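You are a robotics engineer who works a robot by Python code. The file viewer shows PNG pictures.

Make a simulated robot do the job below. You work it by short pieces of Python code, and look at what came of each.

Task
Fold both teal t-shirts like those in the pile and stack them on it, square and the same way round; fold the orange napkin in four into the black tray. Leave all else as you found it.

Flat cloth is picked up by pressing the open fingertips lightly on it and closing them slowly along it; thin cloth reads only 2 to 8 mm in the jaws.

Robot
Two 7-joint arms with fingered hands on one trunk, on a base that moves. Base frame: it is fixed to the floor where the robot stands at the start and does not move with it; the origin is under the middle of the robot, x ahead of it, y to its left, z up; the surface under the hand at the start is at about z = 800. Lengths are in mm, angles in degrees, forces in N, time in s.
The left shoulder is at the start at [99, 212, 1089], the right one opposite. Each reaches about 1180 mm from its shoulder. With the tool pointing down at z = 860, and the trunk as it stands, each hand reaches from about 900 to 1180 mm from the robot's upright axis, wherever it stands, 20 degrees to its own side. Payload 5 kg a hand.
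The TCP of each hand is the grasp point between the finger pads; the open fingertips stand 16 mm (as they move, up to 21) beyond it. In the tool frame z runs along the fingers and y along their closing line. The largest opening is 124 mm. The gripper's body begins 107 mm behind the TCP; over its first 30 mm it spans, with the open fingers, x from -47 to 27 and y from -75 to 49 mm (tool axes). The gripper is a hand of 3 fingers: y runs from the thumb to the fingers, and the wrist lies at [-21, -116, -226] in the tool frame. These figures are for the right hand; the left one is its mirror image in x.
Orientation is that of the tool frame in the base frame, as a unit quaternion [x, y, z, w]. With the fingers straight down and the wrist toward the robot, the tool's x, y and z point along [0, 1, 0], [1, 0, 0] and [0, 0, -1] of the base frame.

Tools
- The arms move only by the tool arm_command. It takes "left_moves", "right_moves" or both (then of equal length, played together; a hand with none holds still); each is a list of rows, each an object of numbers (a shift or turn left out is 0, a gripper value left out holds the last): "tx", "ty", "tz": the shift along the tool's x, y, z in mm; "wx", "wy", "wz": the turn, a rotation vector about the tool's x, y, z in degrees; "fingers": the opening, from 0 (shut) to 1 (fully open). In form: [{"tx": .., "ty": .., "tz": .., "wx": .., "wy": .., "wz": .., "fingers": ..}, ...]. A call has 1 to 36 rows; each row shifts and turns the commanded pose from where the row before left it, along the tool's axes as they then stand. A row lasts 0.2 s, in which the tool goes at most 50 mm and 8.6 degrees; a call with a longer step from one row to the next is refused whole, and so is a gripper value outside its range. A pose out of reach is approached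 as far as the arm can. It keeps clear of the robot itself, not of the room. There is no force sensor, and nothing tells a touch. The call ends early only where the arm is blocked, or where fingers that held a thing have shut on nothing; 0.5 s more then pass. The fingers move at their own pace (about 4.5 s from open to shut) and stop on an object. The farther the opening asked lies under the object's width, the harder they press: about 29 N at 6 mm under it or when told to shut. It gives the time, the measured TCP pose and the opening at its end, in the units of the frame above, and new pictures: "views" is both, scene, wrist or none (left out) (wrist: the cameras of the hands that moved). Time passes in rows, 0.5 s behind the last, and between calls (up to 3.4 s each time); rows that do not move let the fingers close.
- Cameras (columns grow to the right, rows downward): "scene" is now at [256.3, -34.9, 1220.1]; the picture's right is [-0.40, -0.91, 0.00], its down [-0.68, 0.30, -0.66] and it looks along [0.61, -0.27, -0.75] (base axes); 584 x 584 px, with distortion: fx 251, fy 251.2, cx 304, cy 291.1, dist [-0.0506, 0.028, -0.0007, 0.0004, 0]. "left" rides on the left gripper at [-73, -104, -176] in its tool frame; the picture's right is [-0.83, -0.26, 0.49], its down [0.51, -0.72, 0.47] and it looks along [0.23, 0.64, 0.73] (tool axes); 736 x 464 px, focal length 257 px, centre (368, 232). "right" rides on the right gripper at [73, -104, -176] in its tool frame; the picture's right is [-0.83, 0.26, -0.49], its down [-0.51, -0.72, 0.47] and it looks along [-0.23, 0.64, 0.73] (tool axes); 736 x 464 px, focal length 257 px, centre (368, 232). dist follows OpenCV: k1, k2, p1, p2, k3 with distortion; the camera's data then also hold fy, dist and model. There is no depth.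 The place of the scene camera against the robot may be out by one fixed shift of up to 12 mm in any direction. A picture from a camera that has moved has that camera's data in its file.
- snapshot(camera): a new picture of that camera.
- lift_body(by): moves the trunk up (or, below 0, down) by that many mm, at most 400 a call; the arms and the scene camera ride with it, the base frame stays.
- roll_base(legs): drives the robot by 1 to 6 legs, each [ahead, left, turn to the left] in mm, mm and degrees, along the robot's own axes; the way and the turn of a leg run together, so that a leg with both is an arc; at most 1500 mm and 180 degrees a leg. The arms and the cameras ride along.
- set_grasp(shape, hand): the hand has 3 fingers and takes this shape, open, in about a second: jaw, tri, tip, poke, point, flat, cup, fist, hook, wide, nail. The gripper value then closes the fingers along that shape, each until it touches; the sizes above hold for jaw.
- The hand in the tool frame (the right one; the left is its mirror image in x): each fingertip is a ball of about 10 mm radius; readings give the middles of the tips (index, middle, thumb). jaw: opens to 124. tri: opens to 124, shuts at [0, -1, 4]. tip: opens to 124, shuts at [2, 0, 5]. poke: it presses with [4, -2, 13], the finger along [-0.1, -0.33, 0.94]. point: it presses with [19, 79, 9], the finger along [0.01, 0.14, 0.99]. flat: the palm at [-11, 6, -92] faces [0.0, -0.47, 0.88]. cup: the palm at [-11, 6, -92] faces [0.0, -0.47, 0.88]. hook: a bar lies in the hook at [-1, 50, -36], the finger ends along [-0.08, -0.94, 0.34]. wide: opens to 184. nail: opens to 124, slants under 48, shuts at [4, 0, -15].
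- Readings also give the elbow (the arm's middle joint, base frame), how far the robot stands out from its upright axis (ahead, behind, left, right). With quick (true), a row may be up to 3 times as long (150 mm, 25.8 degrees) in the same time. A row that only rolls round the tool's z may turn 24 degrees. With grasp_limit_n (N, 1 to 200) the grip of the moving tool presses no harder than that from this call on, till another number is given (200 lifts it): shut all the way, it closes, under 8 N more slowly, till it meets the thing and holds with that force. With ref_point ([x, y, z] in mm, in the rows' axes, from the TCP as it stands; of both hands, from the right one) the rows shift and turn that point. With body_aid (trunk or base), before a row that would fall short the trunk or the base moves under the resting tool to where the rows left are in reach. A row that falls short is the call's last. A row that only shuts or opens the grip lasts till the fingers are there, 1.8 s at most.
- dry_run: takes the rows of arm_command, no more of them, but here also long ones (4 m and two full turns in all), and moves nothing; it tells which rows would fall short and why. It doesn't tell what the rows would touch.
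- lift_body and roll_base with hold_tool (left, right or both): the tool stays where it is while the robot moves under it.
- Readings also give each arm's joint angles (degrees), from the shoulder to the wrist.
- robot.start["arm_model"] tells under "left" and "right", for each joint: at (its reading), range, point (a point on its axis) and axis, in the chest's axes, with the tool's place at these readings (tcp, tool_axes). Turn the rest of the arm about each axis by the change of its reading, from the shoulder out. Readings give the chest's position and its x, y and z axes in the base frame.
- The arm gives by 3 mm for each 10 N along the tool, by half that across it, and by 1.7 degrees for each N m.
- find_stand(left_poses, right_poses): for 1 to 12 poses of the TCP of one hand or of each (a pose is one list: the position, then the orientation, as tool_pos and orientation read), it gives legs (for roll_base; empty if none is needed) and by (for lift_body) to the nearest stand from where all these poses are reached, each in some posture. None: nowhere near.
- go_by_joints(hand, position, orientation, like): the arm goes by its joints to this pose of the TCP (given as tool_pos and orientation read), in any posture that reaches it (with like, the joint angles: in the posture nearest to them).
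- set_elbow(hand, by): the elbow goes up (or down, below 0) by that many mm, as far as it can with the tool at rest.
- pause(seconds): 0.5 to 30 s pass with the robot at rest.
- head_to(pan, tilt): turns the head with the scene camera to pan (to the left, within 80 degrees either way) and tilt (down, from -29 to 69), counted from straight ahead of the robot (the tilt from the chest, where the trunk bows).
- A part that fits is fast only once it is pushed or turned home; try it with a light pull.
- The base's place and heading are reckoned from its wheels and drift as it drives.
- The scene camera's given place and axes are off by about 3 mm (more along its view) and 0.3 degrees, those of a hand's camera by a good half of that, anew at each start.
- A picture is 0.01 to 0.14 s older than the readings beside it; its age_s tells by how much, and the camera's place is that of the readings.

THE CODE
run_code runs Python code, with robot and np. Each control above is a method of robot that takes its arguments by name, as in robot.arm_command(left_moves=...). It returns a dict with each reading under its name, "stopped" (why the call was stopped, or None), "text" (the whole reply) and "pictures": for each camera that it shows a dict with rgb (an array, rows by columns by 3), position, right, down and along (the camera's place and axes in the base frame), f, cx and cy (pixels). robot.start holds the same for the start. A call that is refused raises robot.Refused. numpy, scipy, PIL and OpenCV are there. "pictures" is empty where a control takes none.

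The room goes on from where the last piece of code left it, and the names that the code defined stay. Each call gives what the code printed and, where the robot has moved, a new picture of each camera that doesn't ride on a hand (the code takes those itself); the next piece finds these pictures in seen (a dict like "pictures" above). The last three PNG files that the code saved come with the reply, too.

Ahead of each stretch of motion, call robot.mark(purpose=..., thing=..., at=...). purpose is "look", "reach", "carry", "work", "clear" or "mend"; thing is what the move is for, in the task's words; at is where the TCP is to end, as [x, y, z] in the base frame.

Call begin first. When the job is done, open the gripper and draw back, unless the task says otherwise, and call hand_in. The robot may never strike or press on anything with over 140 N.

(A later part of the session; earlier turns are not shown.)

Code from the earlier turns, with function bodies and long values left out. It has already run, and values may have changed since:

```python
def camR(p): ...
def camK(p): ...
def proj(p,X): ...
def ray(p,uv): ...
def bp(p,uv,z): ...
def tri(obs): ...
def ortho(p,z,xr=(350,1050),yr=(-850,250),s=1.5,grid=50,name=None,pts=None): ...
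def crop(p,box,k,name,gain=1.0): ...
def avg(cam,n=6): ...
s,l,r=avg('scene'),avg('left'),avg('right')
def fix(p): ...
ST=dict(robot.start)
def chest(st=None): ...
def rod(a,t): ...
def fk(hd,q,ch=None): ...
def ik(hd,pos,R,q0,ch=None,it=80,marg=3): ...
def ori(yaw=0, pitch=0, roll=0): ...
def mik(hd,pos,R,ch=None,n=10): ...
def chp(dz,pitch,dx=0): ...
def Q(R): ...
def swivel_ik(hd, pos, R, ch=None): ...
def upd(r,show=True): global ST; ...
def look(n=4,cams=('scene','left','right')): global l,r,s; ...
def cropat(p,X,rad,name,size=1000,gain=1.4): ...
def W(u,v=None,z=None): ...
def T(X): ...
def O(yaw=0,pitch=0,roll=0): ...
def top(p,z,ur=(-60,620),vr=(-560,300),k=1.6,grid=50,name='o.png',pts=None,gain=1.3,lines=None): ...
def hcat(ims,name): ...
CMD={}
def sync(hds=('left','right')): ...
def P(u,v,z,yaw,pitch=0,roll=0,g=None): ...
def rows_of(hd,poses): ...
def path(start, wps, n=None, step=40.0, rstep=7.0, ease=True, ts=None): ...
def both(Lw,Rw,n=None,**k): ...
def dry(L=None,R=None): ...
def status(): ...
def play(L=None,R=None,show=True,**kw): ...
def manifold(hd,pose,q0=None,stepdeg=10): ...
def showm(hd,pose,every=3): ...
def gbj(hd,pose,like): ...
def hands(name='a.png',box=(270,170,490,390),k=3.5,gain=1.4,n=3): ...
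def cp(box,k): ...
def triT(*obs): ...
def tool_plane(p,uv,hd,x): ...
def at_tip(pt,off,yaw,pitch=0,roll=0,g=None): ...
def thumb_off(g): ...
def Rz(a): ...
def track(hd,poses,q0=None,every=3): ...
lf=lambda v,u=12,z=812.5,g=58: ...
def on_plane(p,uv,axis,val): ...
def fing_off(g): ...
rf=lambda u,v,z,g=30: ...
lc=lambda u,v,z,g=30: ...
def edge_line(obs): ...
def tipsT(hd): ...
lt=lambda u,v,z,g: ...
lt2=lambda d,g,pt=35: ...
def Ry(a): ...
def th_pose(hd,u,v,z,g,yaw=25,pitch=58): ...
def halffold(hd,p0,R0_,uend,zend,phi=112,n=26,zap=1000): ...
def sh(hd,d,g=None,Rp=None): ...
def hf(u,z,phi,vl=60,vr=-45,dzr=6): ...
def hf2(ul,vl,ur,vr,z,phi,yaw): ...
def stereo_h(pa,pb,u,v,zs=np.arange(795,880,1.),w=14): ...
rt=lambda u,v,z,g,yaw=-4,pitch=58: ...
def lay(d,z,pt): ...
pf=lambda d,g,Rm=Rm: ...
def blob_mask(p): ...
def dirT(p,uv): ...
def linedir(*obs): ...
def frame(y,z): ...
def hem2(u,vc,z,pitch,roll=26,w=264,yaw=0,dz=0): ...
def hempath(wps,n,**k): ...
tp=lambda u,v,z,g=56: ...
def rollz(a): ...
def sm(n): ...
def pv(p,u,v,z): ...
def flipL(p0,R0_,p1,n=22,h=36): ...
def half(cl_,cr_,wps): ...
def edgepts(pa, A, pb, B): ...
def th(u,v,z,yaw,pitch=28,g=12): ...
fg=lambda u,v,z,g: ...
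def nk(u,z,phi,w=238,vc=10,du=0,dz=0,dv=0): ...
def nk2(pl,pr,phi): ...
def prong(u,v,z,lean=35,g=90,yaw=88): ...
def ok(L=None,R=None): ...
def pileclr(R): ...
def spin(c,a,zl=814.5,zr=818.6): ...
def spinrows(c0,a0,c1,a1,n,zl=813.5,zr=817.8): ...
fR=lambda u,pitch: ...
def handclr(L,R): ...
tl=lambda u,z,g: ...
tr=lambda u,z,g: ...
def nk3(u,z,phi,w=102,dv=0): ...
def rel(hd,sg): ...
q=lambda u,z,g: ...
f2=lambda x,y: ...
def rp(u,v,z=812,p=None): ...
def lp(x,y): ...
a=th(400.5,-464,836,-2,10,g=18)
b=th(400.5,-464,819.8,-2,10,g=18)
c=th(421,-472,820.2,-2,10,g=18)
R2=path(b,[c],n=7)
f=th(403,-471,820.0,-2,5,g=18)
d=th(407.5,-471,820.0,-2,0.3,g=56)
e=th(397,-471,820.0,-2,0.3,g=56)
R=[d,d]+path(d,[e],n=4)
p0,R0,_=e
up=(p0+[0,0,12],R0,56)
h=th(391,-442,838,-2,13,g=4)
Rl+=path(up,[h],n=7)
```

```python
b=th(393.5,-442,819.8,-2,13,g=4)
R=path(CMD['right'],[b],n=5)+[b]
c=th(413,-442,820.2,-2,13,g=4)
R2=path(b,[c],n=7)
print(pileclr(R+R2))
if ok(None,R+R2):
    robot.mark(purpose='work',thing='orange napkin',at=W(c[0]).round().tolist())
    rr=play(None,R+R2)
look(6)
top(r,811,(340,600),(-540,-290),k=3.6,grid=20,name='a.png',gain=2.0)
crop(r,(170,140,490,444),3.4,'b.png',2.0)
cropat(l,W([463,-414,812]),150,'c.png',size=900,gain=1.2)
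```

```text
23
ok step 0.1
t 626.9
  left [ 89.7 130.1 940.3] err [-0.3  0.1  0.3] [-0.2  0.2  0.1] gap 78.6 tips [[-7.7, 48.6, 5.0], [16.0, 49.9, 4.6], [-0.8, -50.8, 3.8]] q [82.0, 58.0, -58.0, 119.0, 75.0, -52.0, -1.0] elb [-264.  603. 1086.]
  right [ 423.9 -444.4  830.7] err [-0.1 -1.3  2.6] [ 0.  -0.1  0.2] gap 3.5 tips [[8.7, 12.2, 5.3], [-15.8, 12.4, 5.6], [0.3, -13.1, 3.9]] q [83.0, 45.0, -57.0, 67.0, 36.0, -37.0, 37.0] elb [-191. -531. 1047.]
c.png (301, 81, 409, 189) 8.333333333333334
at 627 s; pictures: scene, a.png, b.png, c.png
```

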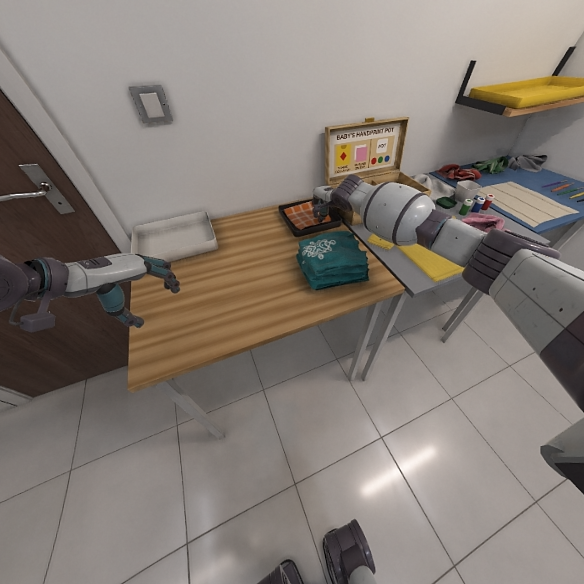

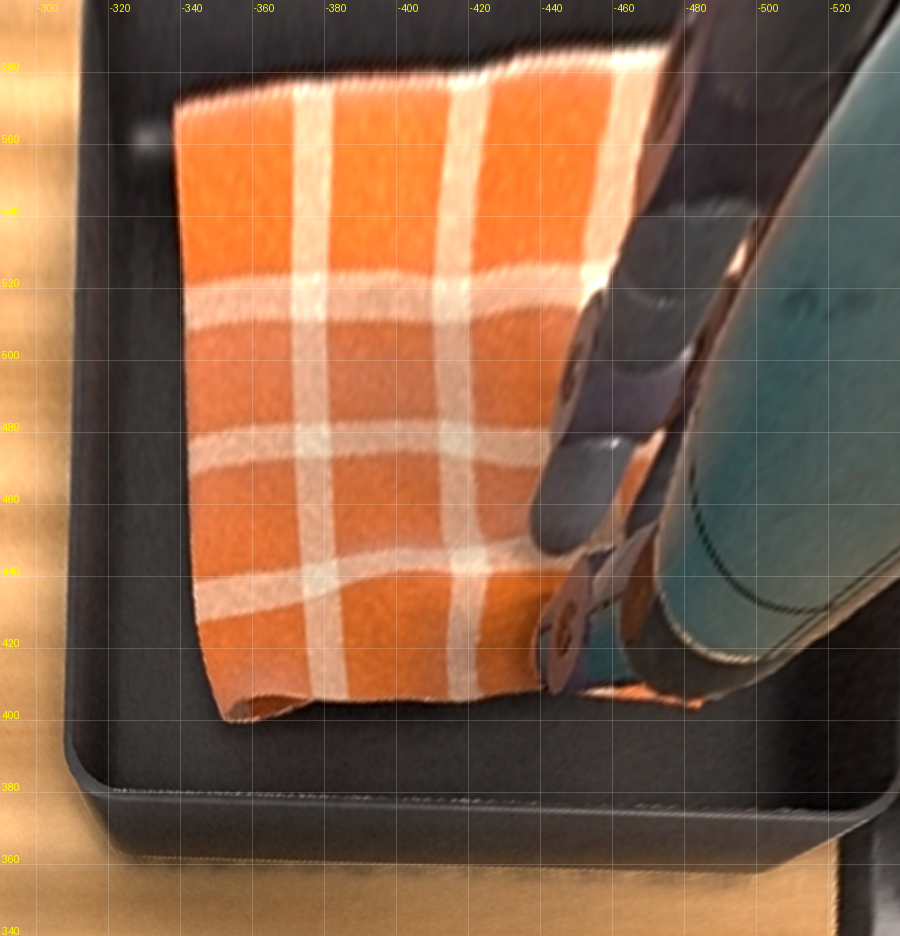

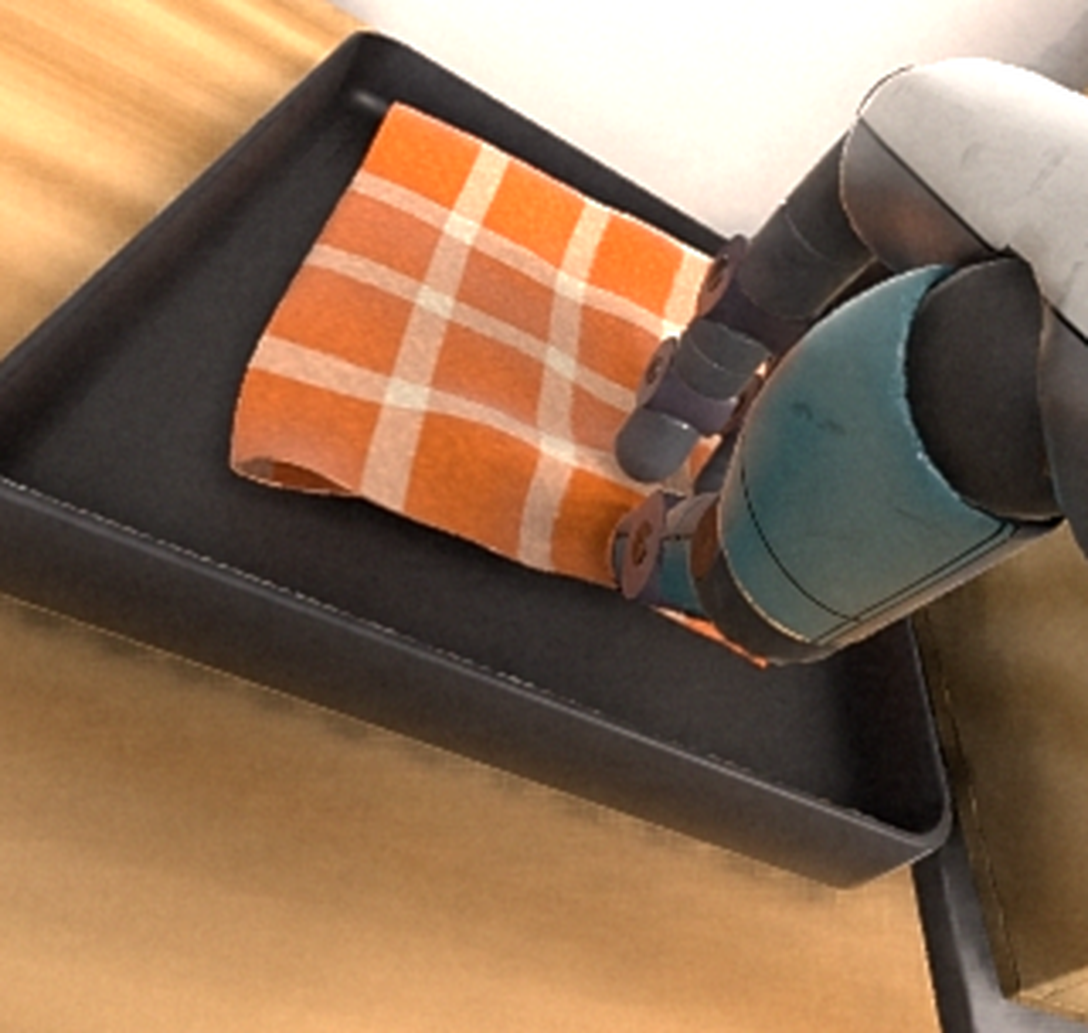

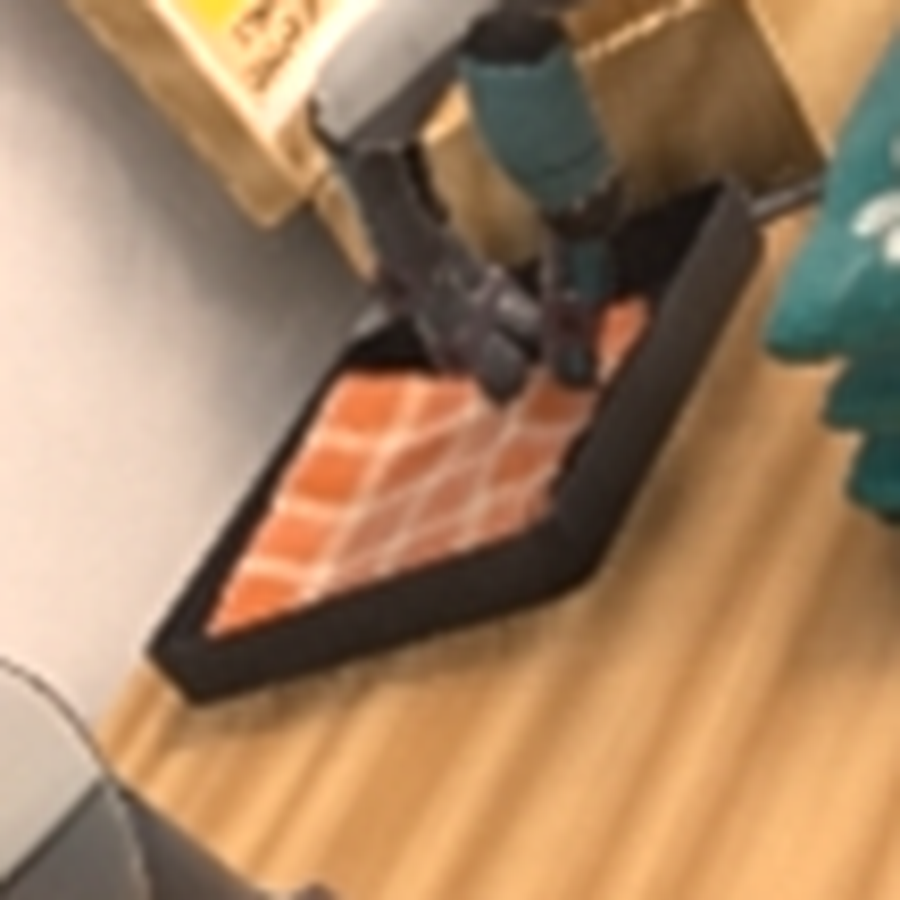

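```python
d=th(413,-442,820.6,-2,1.5,g=4); e=th(396,-442,820.6,-2,1.5,g=4)
R=path(CMD['right'],[d],n=4)+[d]+path(d,[e],n=6)
print(pileclr(R))
if ok(None,R):
    robot.mark(purpose='work',thing='orange napkin',at=W(e[0]).round().tolist())
    rr=play(None,R)
look(6)
top(r,811,(340,600),(-540,-290),k=3.6,grid=20,name='a.png',gain=2.0)
crop(r,(170,140,490,444),3.4,'b.png',2.0)
cropat(l,W([463,-414,812]),150,'c.png',size=900,gain=1.2)
```

```text
31
ok step 0.46
t 629.6
  left [ 89.9 130.2 940.2] err [-0.1  0.2  0.2] [-0.2  0.2  0.1] gap 78.6 tips [[-7.7, 48.6, 5.0], [16.0, 49.9, 4.6], [-0.8, -50.8, 3.8]] q [82.0, 59.0, -58.0, 119.0, 75.0, -52.0, -1.0] elb [-264.  603. 1086.]
  right [ 408.8 -443.5  827.9] err [ 0.4 -0.2  1.8] [ 0.1 -0.1  0. ] gap 3.7 tips [[8.7, 12.2, 5.3], [-15.8, 12.4, 5.6], [0.3, -13.1, 3.9]] q [88.0, 44.0, -61.0, 63.0, 50.0, -47.0, 28.0] elb [-170. -524. 1070.]
c.png (301, 81, 409, 189) 8.333333333333334
at 630 s; pictures: scene, a.png, b.png, c.png
```

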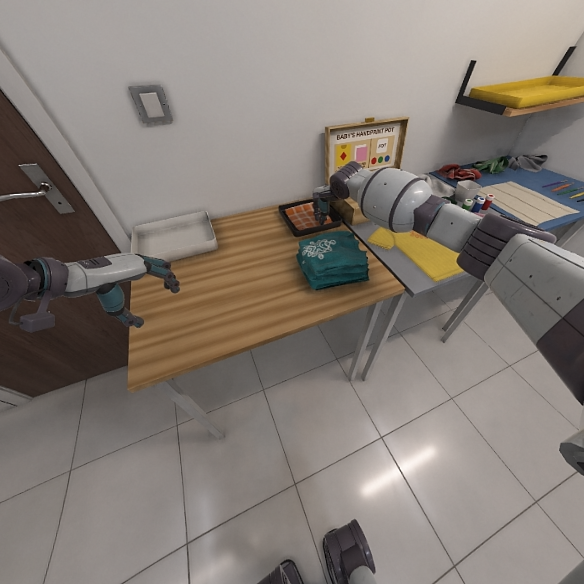

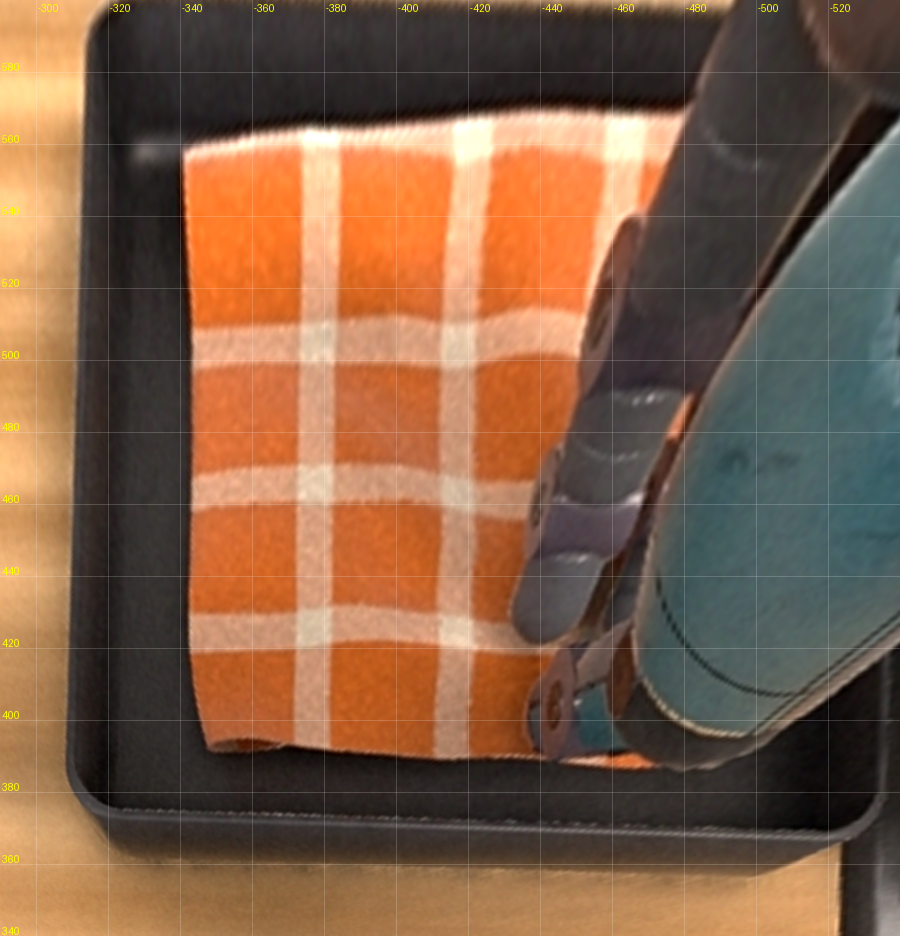

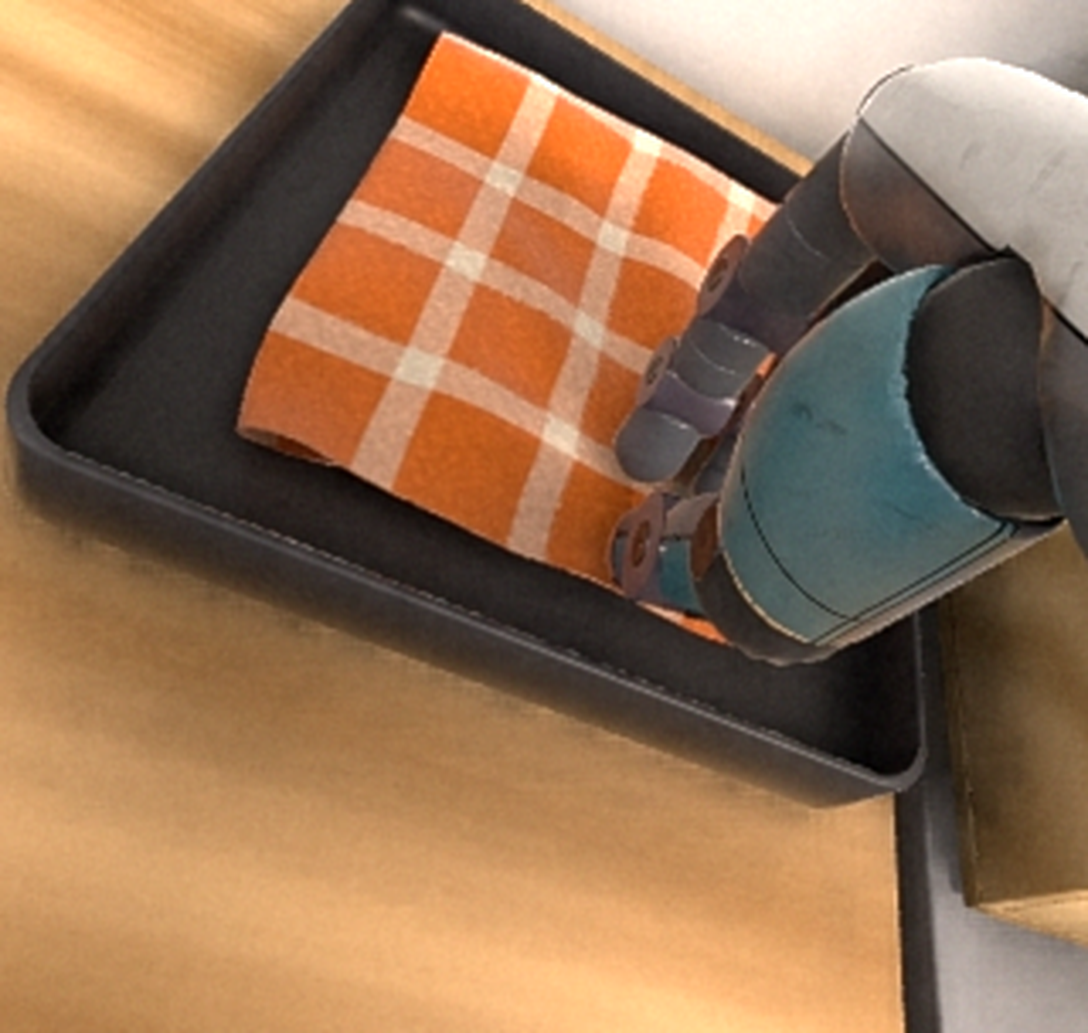

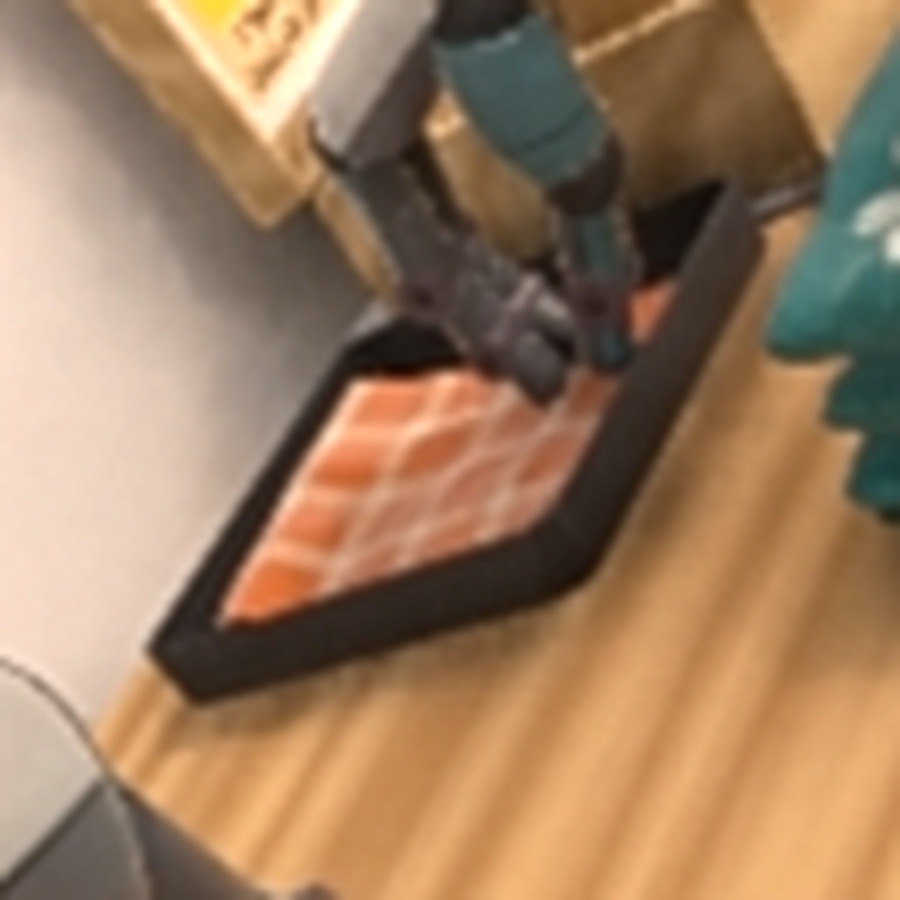

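```python
print(CMD['right'], th(396,-442,820.6,-2,1.5,g=4))
print(ST['right'] if 'right' in ST else ST.keys())
```

```text
(array([ 408.36016181, -443.29910535,  826.12618542]), array([[ 1.04528463e-01,  9.87382449e-01,  1.18952508e-01],
       [ 9.94521895e-01, -1.03778077e-01, -1.25024124e-02],
       [-1.38777878e-17,  1.19607731e-01, -9.92821228e-01]]), 4) (array([ 408.36016181, -443.29910535,  826.12618542]), array([[ 1.04528463e-01,  9.87382449e-01,  1.18952508e-01],
       [ 9.94521895e-01, -1.03778077e-01, -1.25024124e-02],
       [-2.08166817e-17,  1.19607731e-01, -9.92821228e-01]]), 4)
dict_keys(['stopped', 'text', 'time', 'left_tool_pos', 'left_orientation', 'left_finger_gap', 'left_shape', 'left_fingertips', 'left_joint angles', 'left_elbow', 'right_tool_pos', 'right_orientation', 'right_finger_gap', 'right_shape', 'right_fingertips', 'right_joint angles', 'right_elbow', 'trunk travel left (down, up)', 'robot x, y, heading', 'stands out', 'chest position', 'chest axes', 'head pan, tilt', 'pictures', 'arm_model', "left joints allow a turn about the tool's z of", "right joints allow a turn about the tool's z of", 'stopped in row 13 (left hand)', 'left hand out of reach, approached as far as the arm can', 'stopped in row 7 (left hand)', 'stopped in row 11 (left hand)', 'stopped in row 4 (left hand)'])
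at 630 s; pictures: none, as the robot has not moved
```

```python
R0=np.array([[0,1,0],[1,0,0],[0,0,-1.]]).T
print(ori(0,0),ori(-2,10).round(3))
b=th(396,-442,820.0,-4,12,g=4); c=th(416,-442,820.2,-3,12,g=4)
R=path(CMD['right'],[b],n=2)+path(b,[c],n=7)
for i,g in enumerate([9,14,19,24,29,34,40,46]):
    R.append(th(416+0.4*(i+1),-442,820.2,-3,np.degrees(np.arcsin(5.0/(g+22))),g=g))
print(pileclr(R))
if ok(None,R):
    robot.mark(purpose='work',thing='orange napkin',at=W(R[-1][0]).round().tolist())
    rr=play(None,R)
look(6)
top(r,811,(340,600),(-540,-290),k=3.6,grid=20,name='a.png',gain=2.0)
crop(r,(170,140,490,444),3.4,'b.png',2.0)
cropat(l,W([463,-414,812]),150,'c.png',size=900,gain=1.2)
```

```text
[[ 0.  1.  0.]
 [ 1.  0.  0.]
 [ 0.  0. -1.]] [[ 0.035  0.984  0.174]
 [ 0.999 -0.034 -0.006]
 [ 0.     0.174 -0.985]]
41
ok step 0.32
t 633.6
  left [ 90.  130.  940.2] err [ 0.  -0.   0.2] [-0.2  0.2  0.1] gap 78.6 tips [[-7.7, 48.6, 5.0], [16.0, 49.9, 4.6], [-0.8, -50.8, 3.8]] q [82.0, 58.0, -58.0, 119.0, 75.0, -52.0, -1.0] elb [-264.  603. 1086.]
  right [ 452.3 -444.8  828. ] err [-0.5 -1.1  1.3] [-0.1  0.2  0.2] gap 48.8 tips [[9.0, 32.6, 4.8], [-16.4, 32.1, 5.4], [0.1, -39.3, 2.6]] q [93.0, 36.0, -60.0, 46.0, 58.0, -46.0, 12.0] elb [-121. -470. 1083.]
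c.png (301, 81, 409, 189) 8.333333333333334
at 634 s; pictures: scene, a.png, b.png, c.png
```

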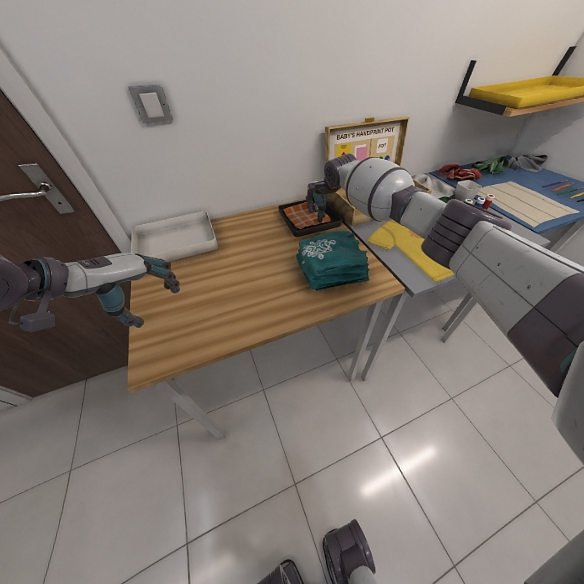

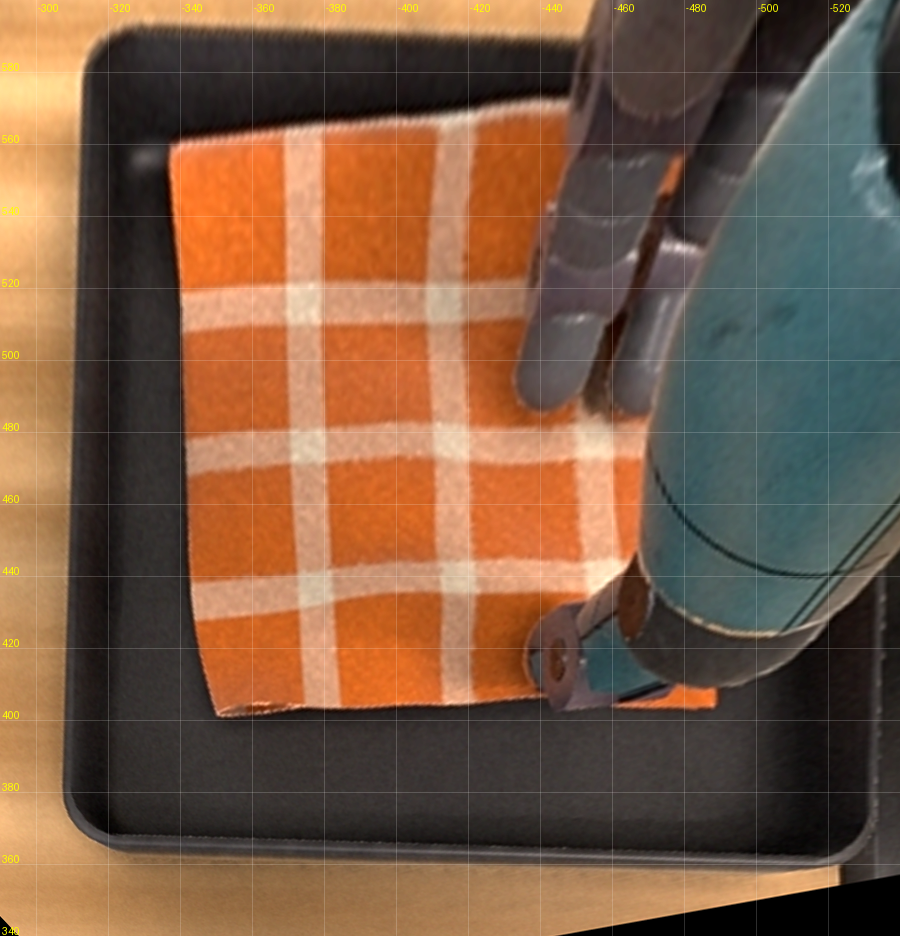

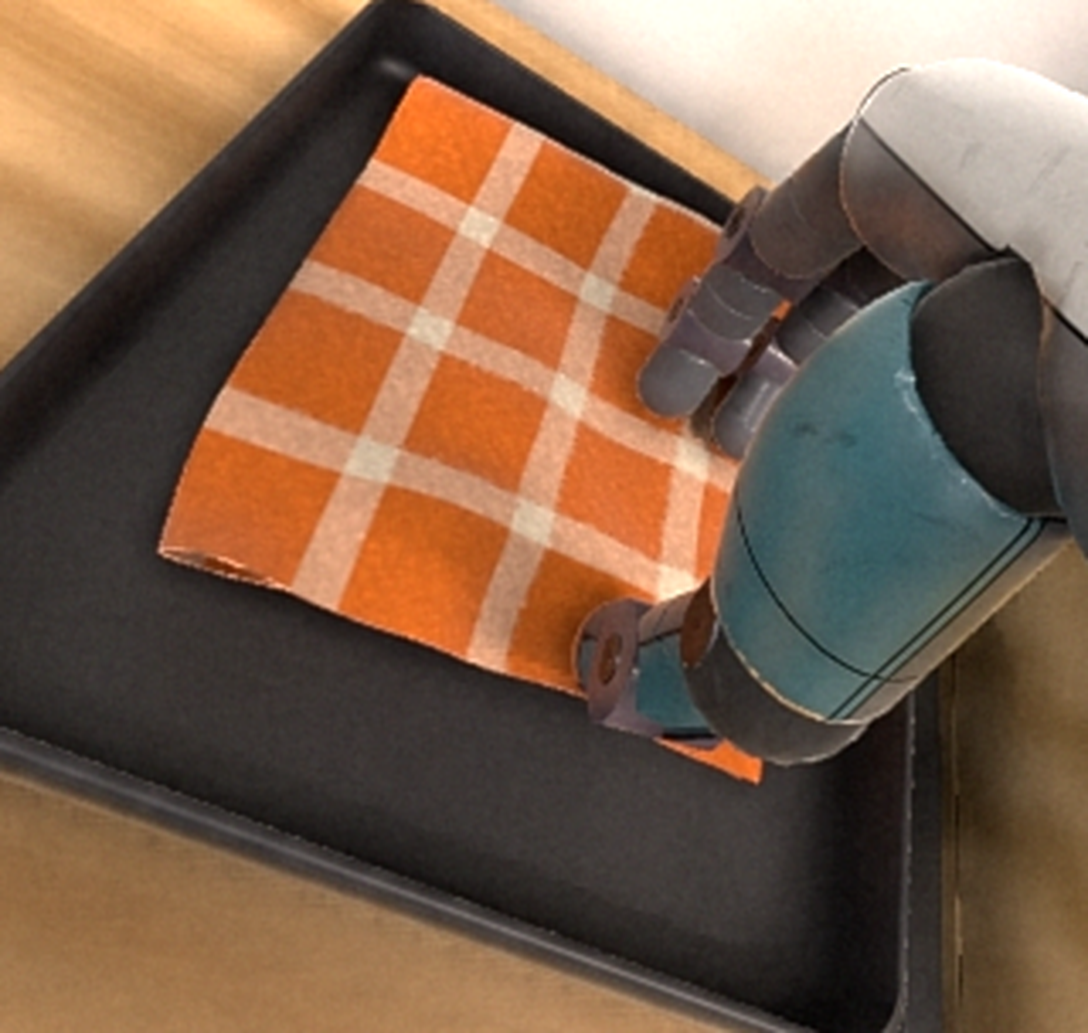

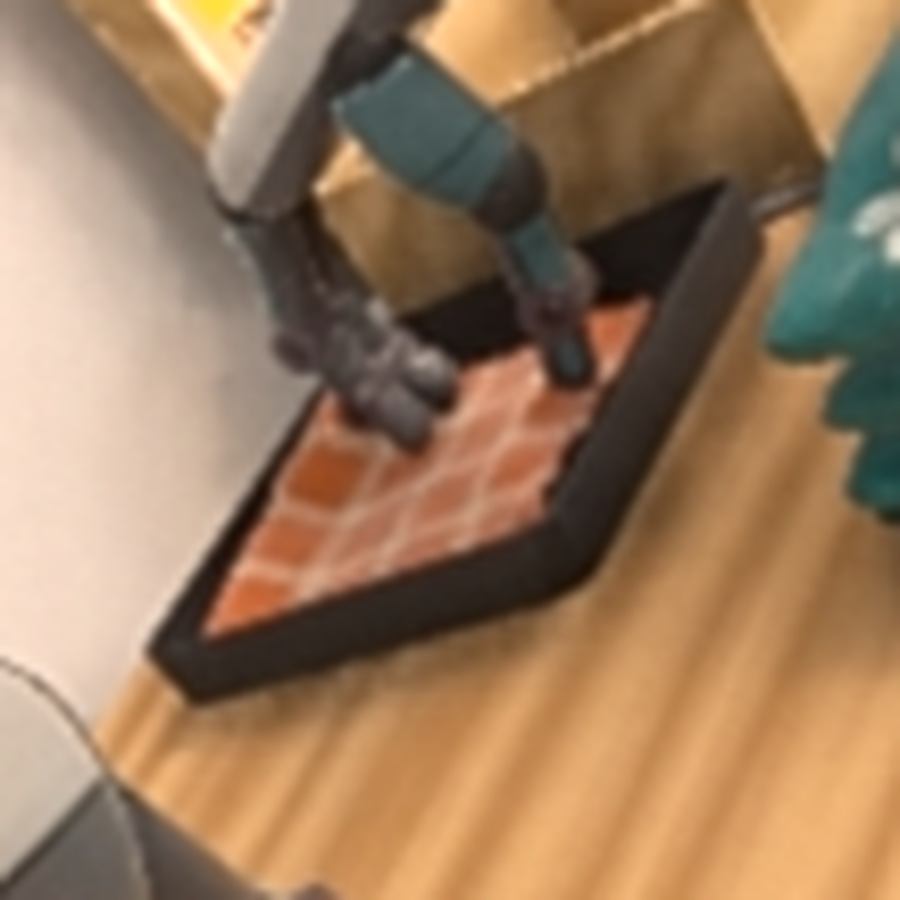

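```python
d=th(419,-442,820.2,-3,0.8,g=46); e=th(399,-442,820.2,-3,0.8,g=46)
R=path(CMD['right'],[d],n=3)+[d]+path(d,[e],n=7)
print(pileclr(R))
if ok(None,R):
    robot.mark(purpose='work',thing='orange napkin',at=W(e[0]).round().tolist())
    rr=play(None,R)
look(6)
top(r,811,(340,600),(-540,-290),k=3.6,grid=20,name='a.png',gain=2.0)
crop(r,(170,140,490,444),3.4,'b.png',2.0)
cropat(l,W([463,-414,812]),150,'c.png',size=900,gain=1.2)
```

```text
85
ok step 0.21
STOPPED stopped in row 2 (right hand): the held thing left the tool; the commanded pose is now the measured one
  left [ 90.2 130.5 940.2] err [0.2 0.5 0.2] [-0.2  0.2  0.1] gap 78.6 tips [[-7.7, 48.6, 5.0], [16.0, 49.9, 4.6], [-0.8, -50.8, 3.8]] q [82.0, 58.0, -58.0, 119.0, 75.0, -52.0, -1.0] elb [-264.  603. 1086.]
  right [ 453.5 -443.8  826.8] err [20.6 -0.   2.1] [ 0.1 -1.3  0.2] gap 43.4 tips [[9.0, 32.6, 4.8], [-15.6, 31.9, 5.0], [-0.4, -31.9, 2.4]] q [94.0, 35.0, -60.0, 43.0, 60.0, -48.0, 9.0] elb [-113. -459. 1087.]
c.png (301, 81, 409, 189) 8.333333333333334
at 635 s; pictures: scene, a.png, b.png, c.png
```

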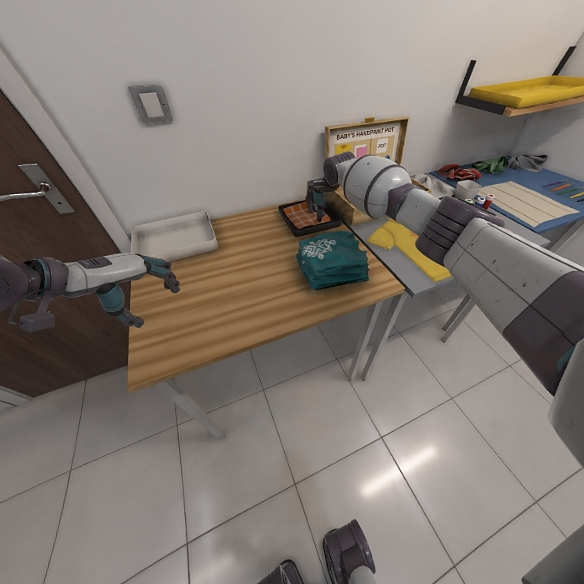

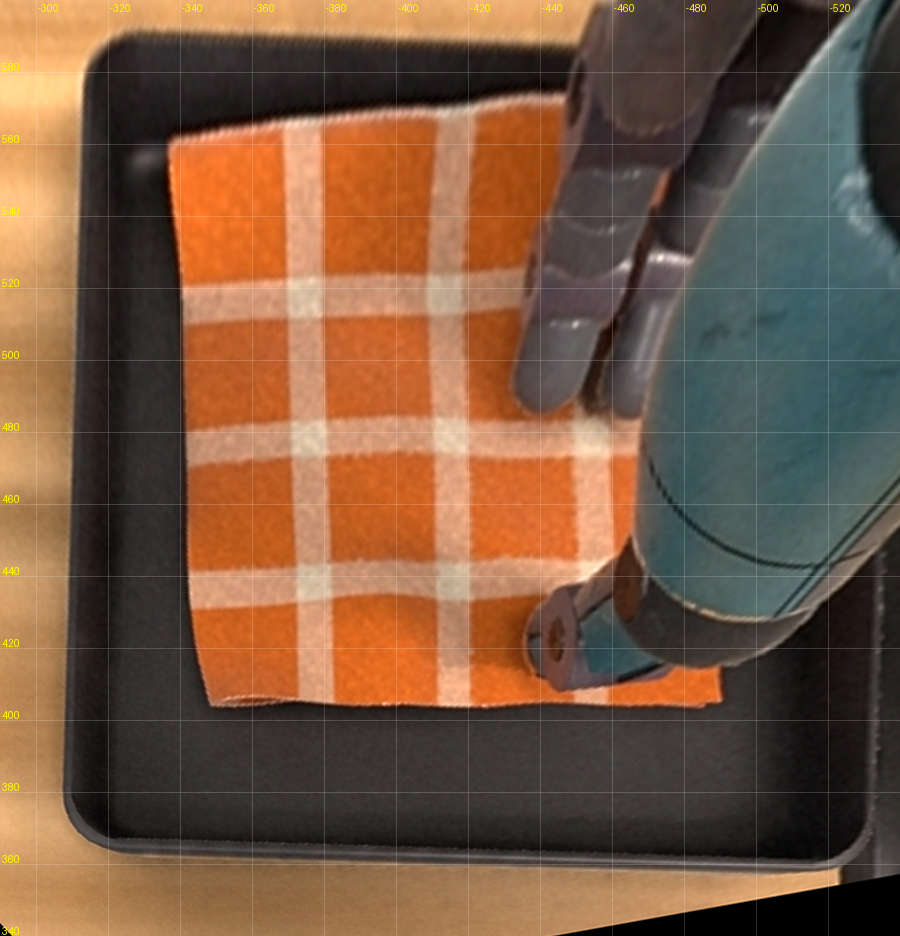

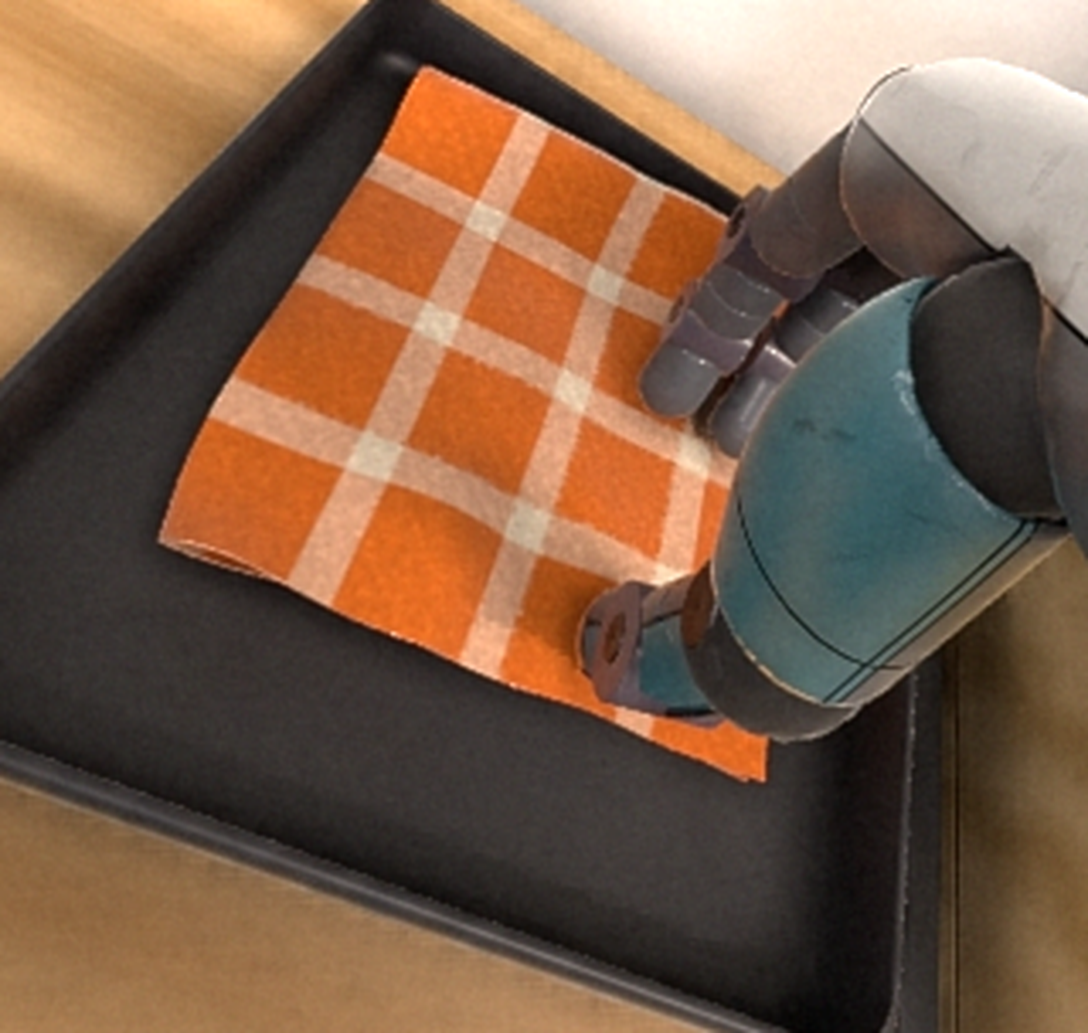

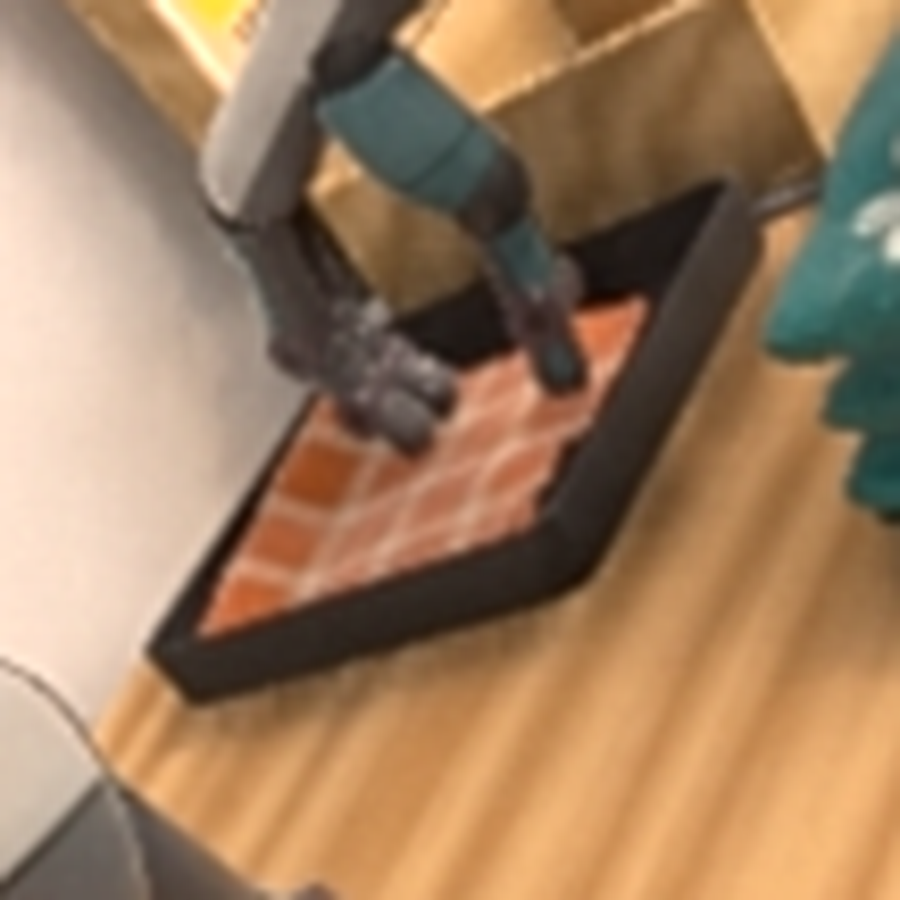

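```python
d=P(453,-443.8,824.4,-3,1.2,g=46); e=P(436,-443.8,824.4,-3,1.2,g=46)
R=[d,d]+path(d,[e],n=6)
if ok(None,R):
    robot.mark(purpose='work',thing='orange napkin',at=W(e[0]).round().tolist())
    rr=play(None,R)
look(6)
top(r,811,(340,600),(-540,-290),k=3.6,grid=20,name='a.png',gain=2.0)
crop(r,(170,140,490,444),3.4,'b.png',2.0)
cropat(l,W([463,-414,812]),150,'c.png',size=900,gain=1.2)
```

```text
ok step 0.11
t 636.9
  left [ 89.8 130.3 940.2] err [-0.2  0.3  0.2] [-0.2  0.2  0.1] gap 78.6 tips [[-7.7, 48.6, 5.0], [16.0, 49.9, 4.6], [-0.8, -50.8, 3.8]] q [82.0, 59.0, -58.0, 119.0, 75.0, -52.0, -1.0] elb [-264.  603. 1086.]
  right [ 436.2 -444.3  826.4] err [ 0.2 -0.5  2. ] [-0.2  0.1  0.2] gap 44.9 tips [[9.0, 33.2, 4.6], [-14.8, 32.6, 5.3], [0.6, -34.6, 4.0]] q [93.0, 37.0, -60.0, 48.0, 58.0, -50.0, 12.0] elb [-126. -476. 1083.]
c.png (301, 81, 409, 189) 8.333333333333334
at 637 s; pictures: scene, a.png, b.png, c.png
```

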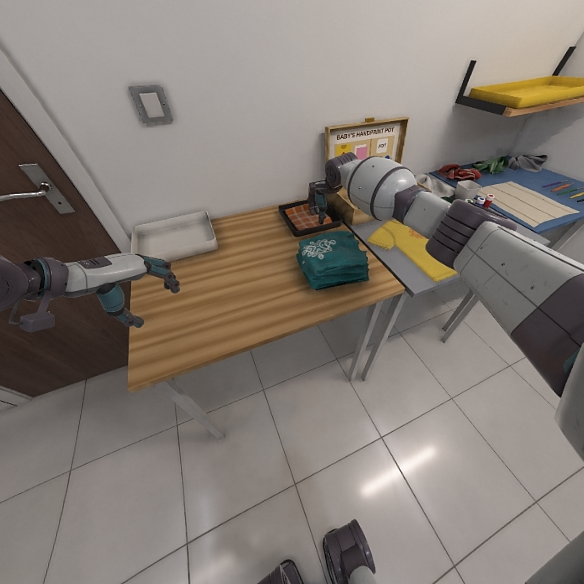

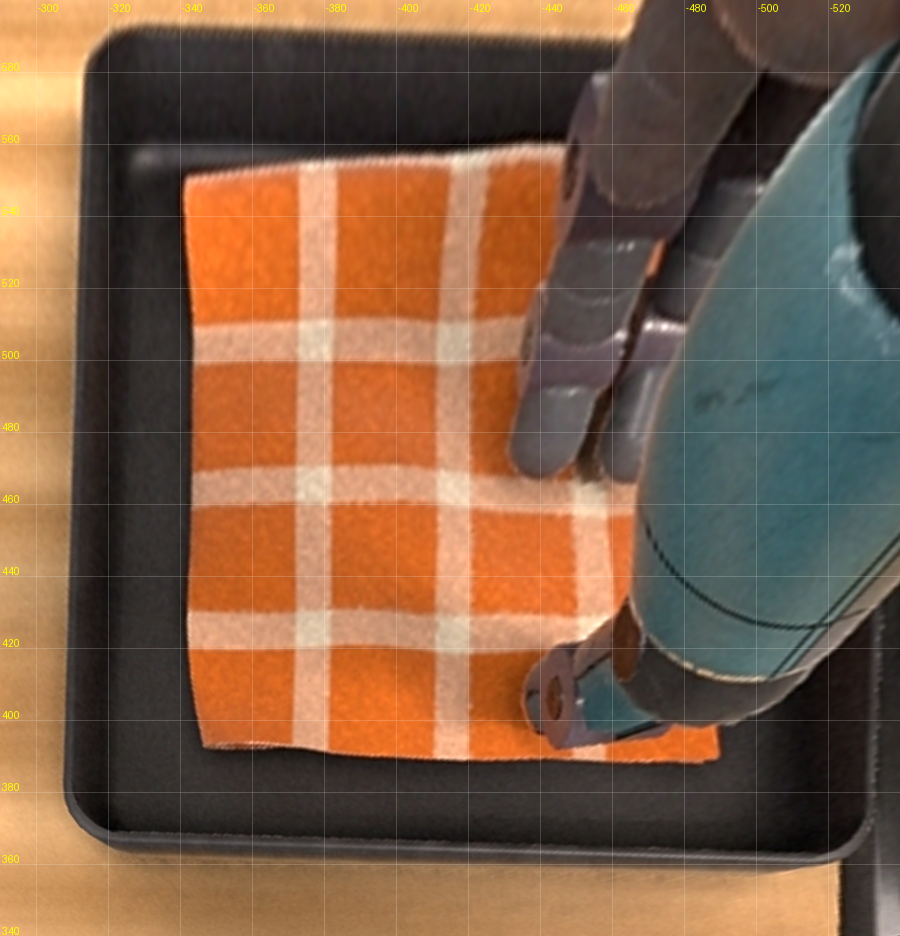

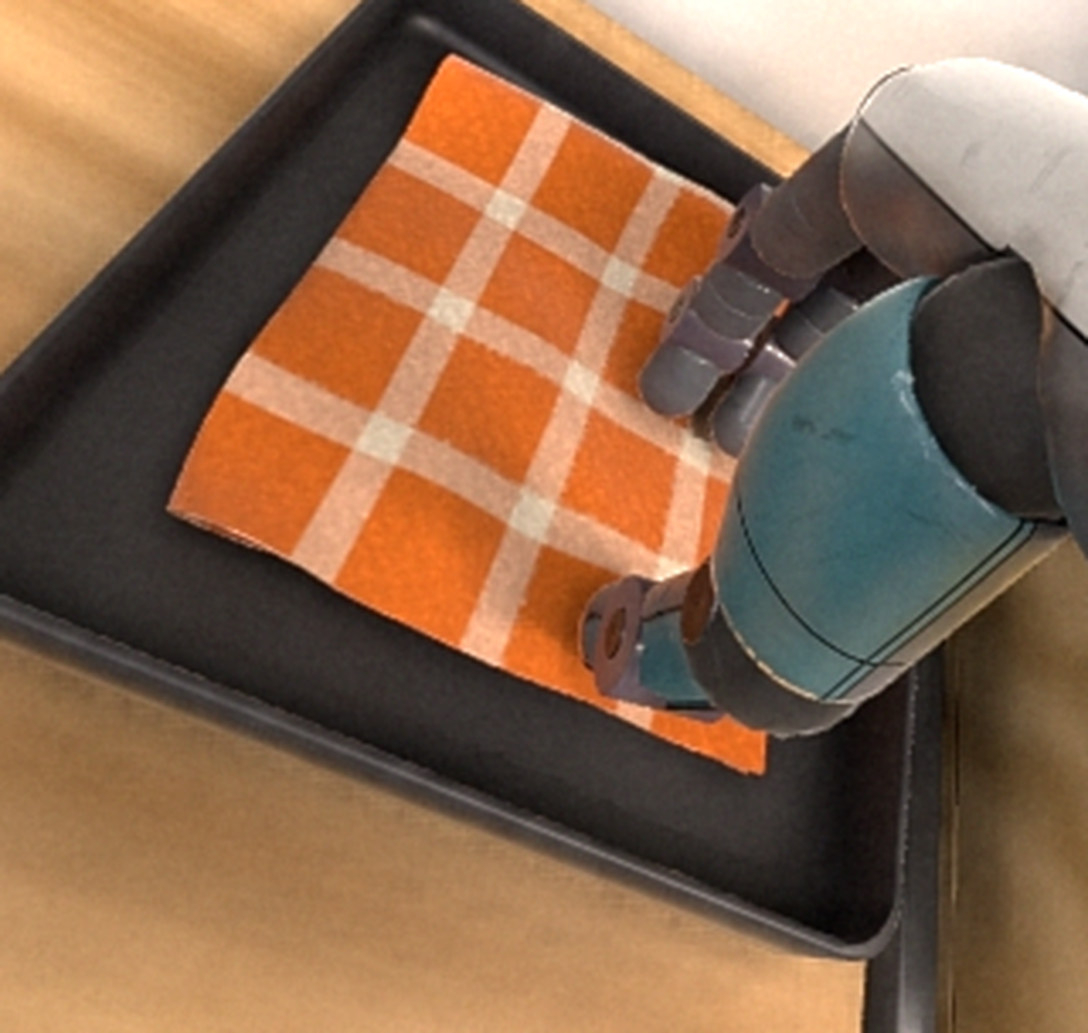

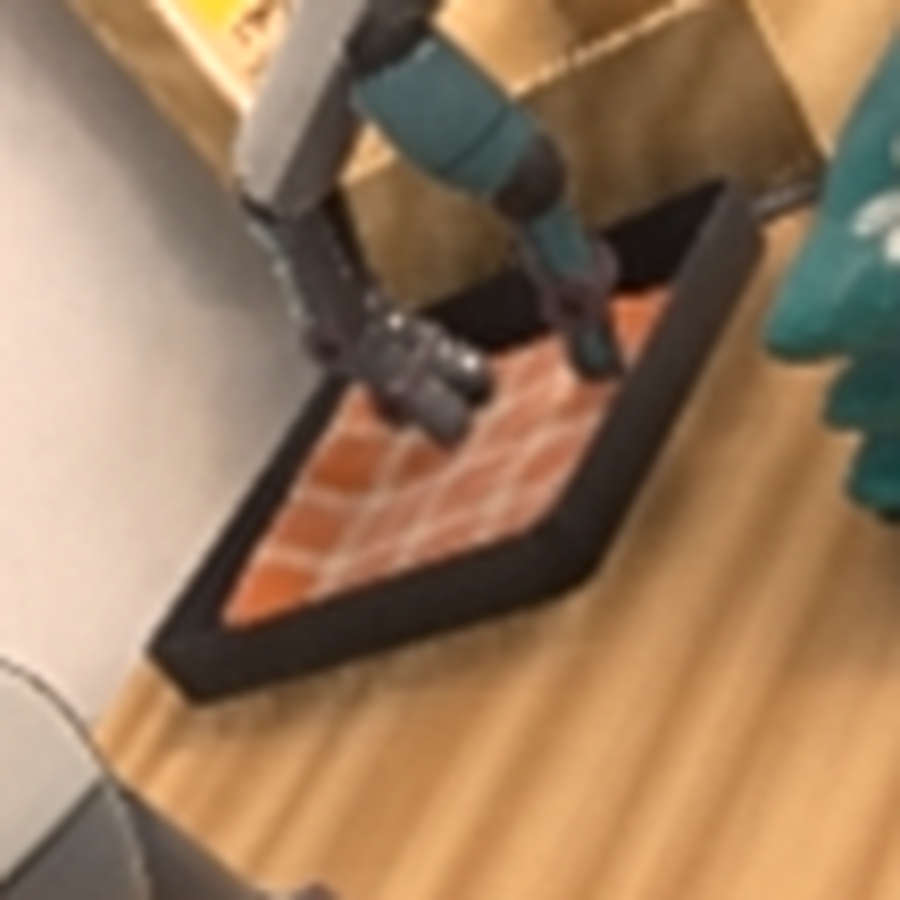

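```python
pa,Ra,_=CMD['right']
b=(pa+[0,0,14],Ra,50)
e=P(395,-470,930,0,8,g=110)
R=[(pa+[0,0,2.5],Ra,50),(pa+[0,0,7],Ra,50),b]+path(b,[e],n=5)
print(pileclr(R))
if ok(None,R):
    robot.mark(purpose='clear',thing='orange napkin',at=W(e[0]).round().tolist())
    rr=play(None,R)
look(8)
top(r,811,(340,600),(-540,-290),k=3.6,grid=20,name='a.png',gain=2.0)
cropat(r,W([463,-414,812]),130,'b.png',size=1100,gain=2.0)
cropat(l,W([463,-414,812]),150,'c.png',size=900,gain=1.2)
```

```text
66
ok step 0.58
t 639.2
  left [ 90.3 130.1 940. ] err [0.3 0.1 0. ] [-0.2  0.2  0.1] gap 78.6 tips [[-7.7, 48.6, 5.0], [16.0, 49.9, 4.6], [-0.8, -50.8, 3.8]] q [82.0, 59.0, -58.0, 119.0, 75.0, -52.0, -1.0] elb [-264.  604. 1085.]
  right [ 394.7 -471.2  930. ] err [-0.3 -1.2  0. ] [-0.1 -0.  -0. ] gap 111.7 tips [[8.6, 65.3, 4.5], [-15.9, 63.9, 4.8], [0.4, -66.2, 4.7]] q [92.0, 50.0, -58.0, 68.0, 59.0, -52.0, 17.0] elb [-189. -558. 1108.]
b.png (174, 145, 408, 379) 4.700854700854701
c.png (301, 81, 409, 189) 8.333333333333334
at 639 s; pictures: scene, a.png, b.png, c.png
```

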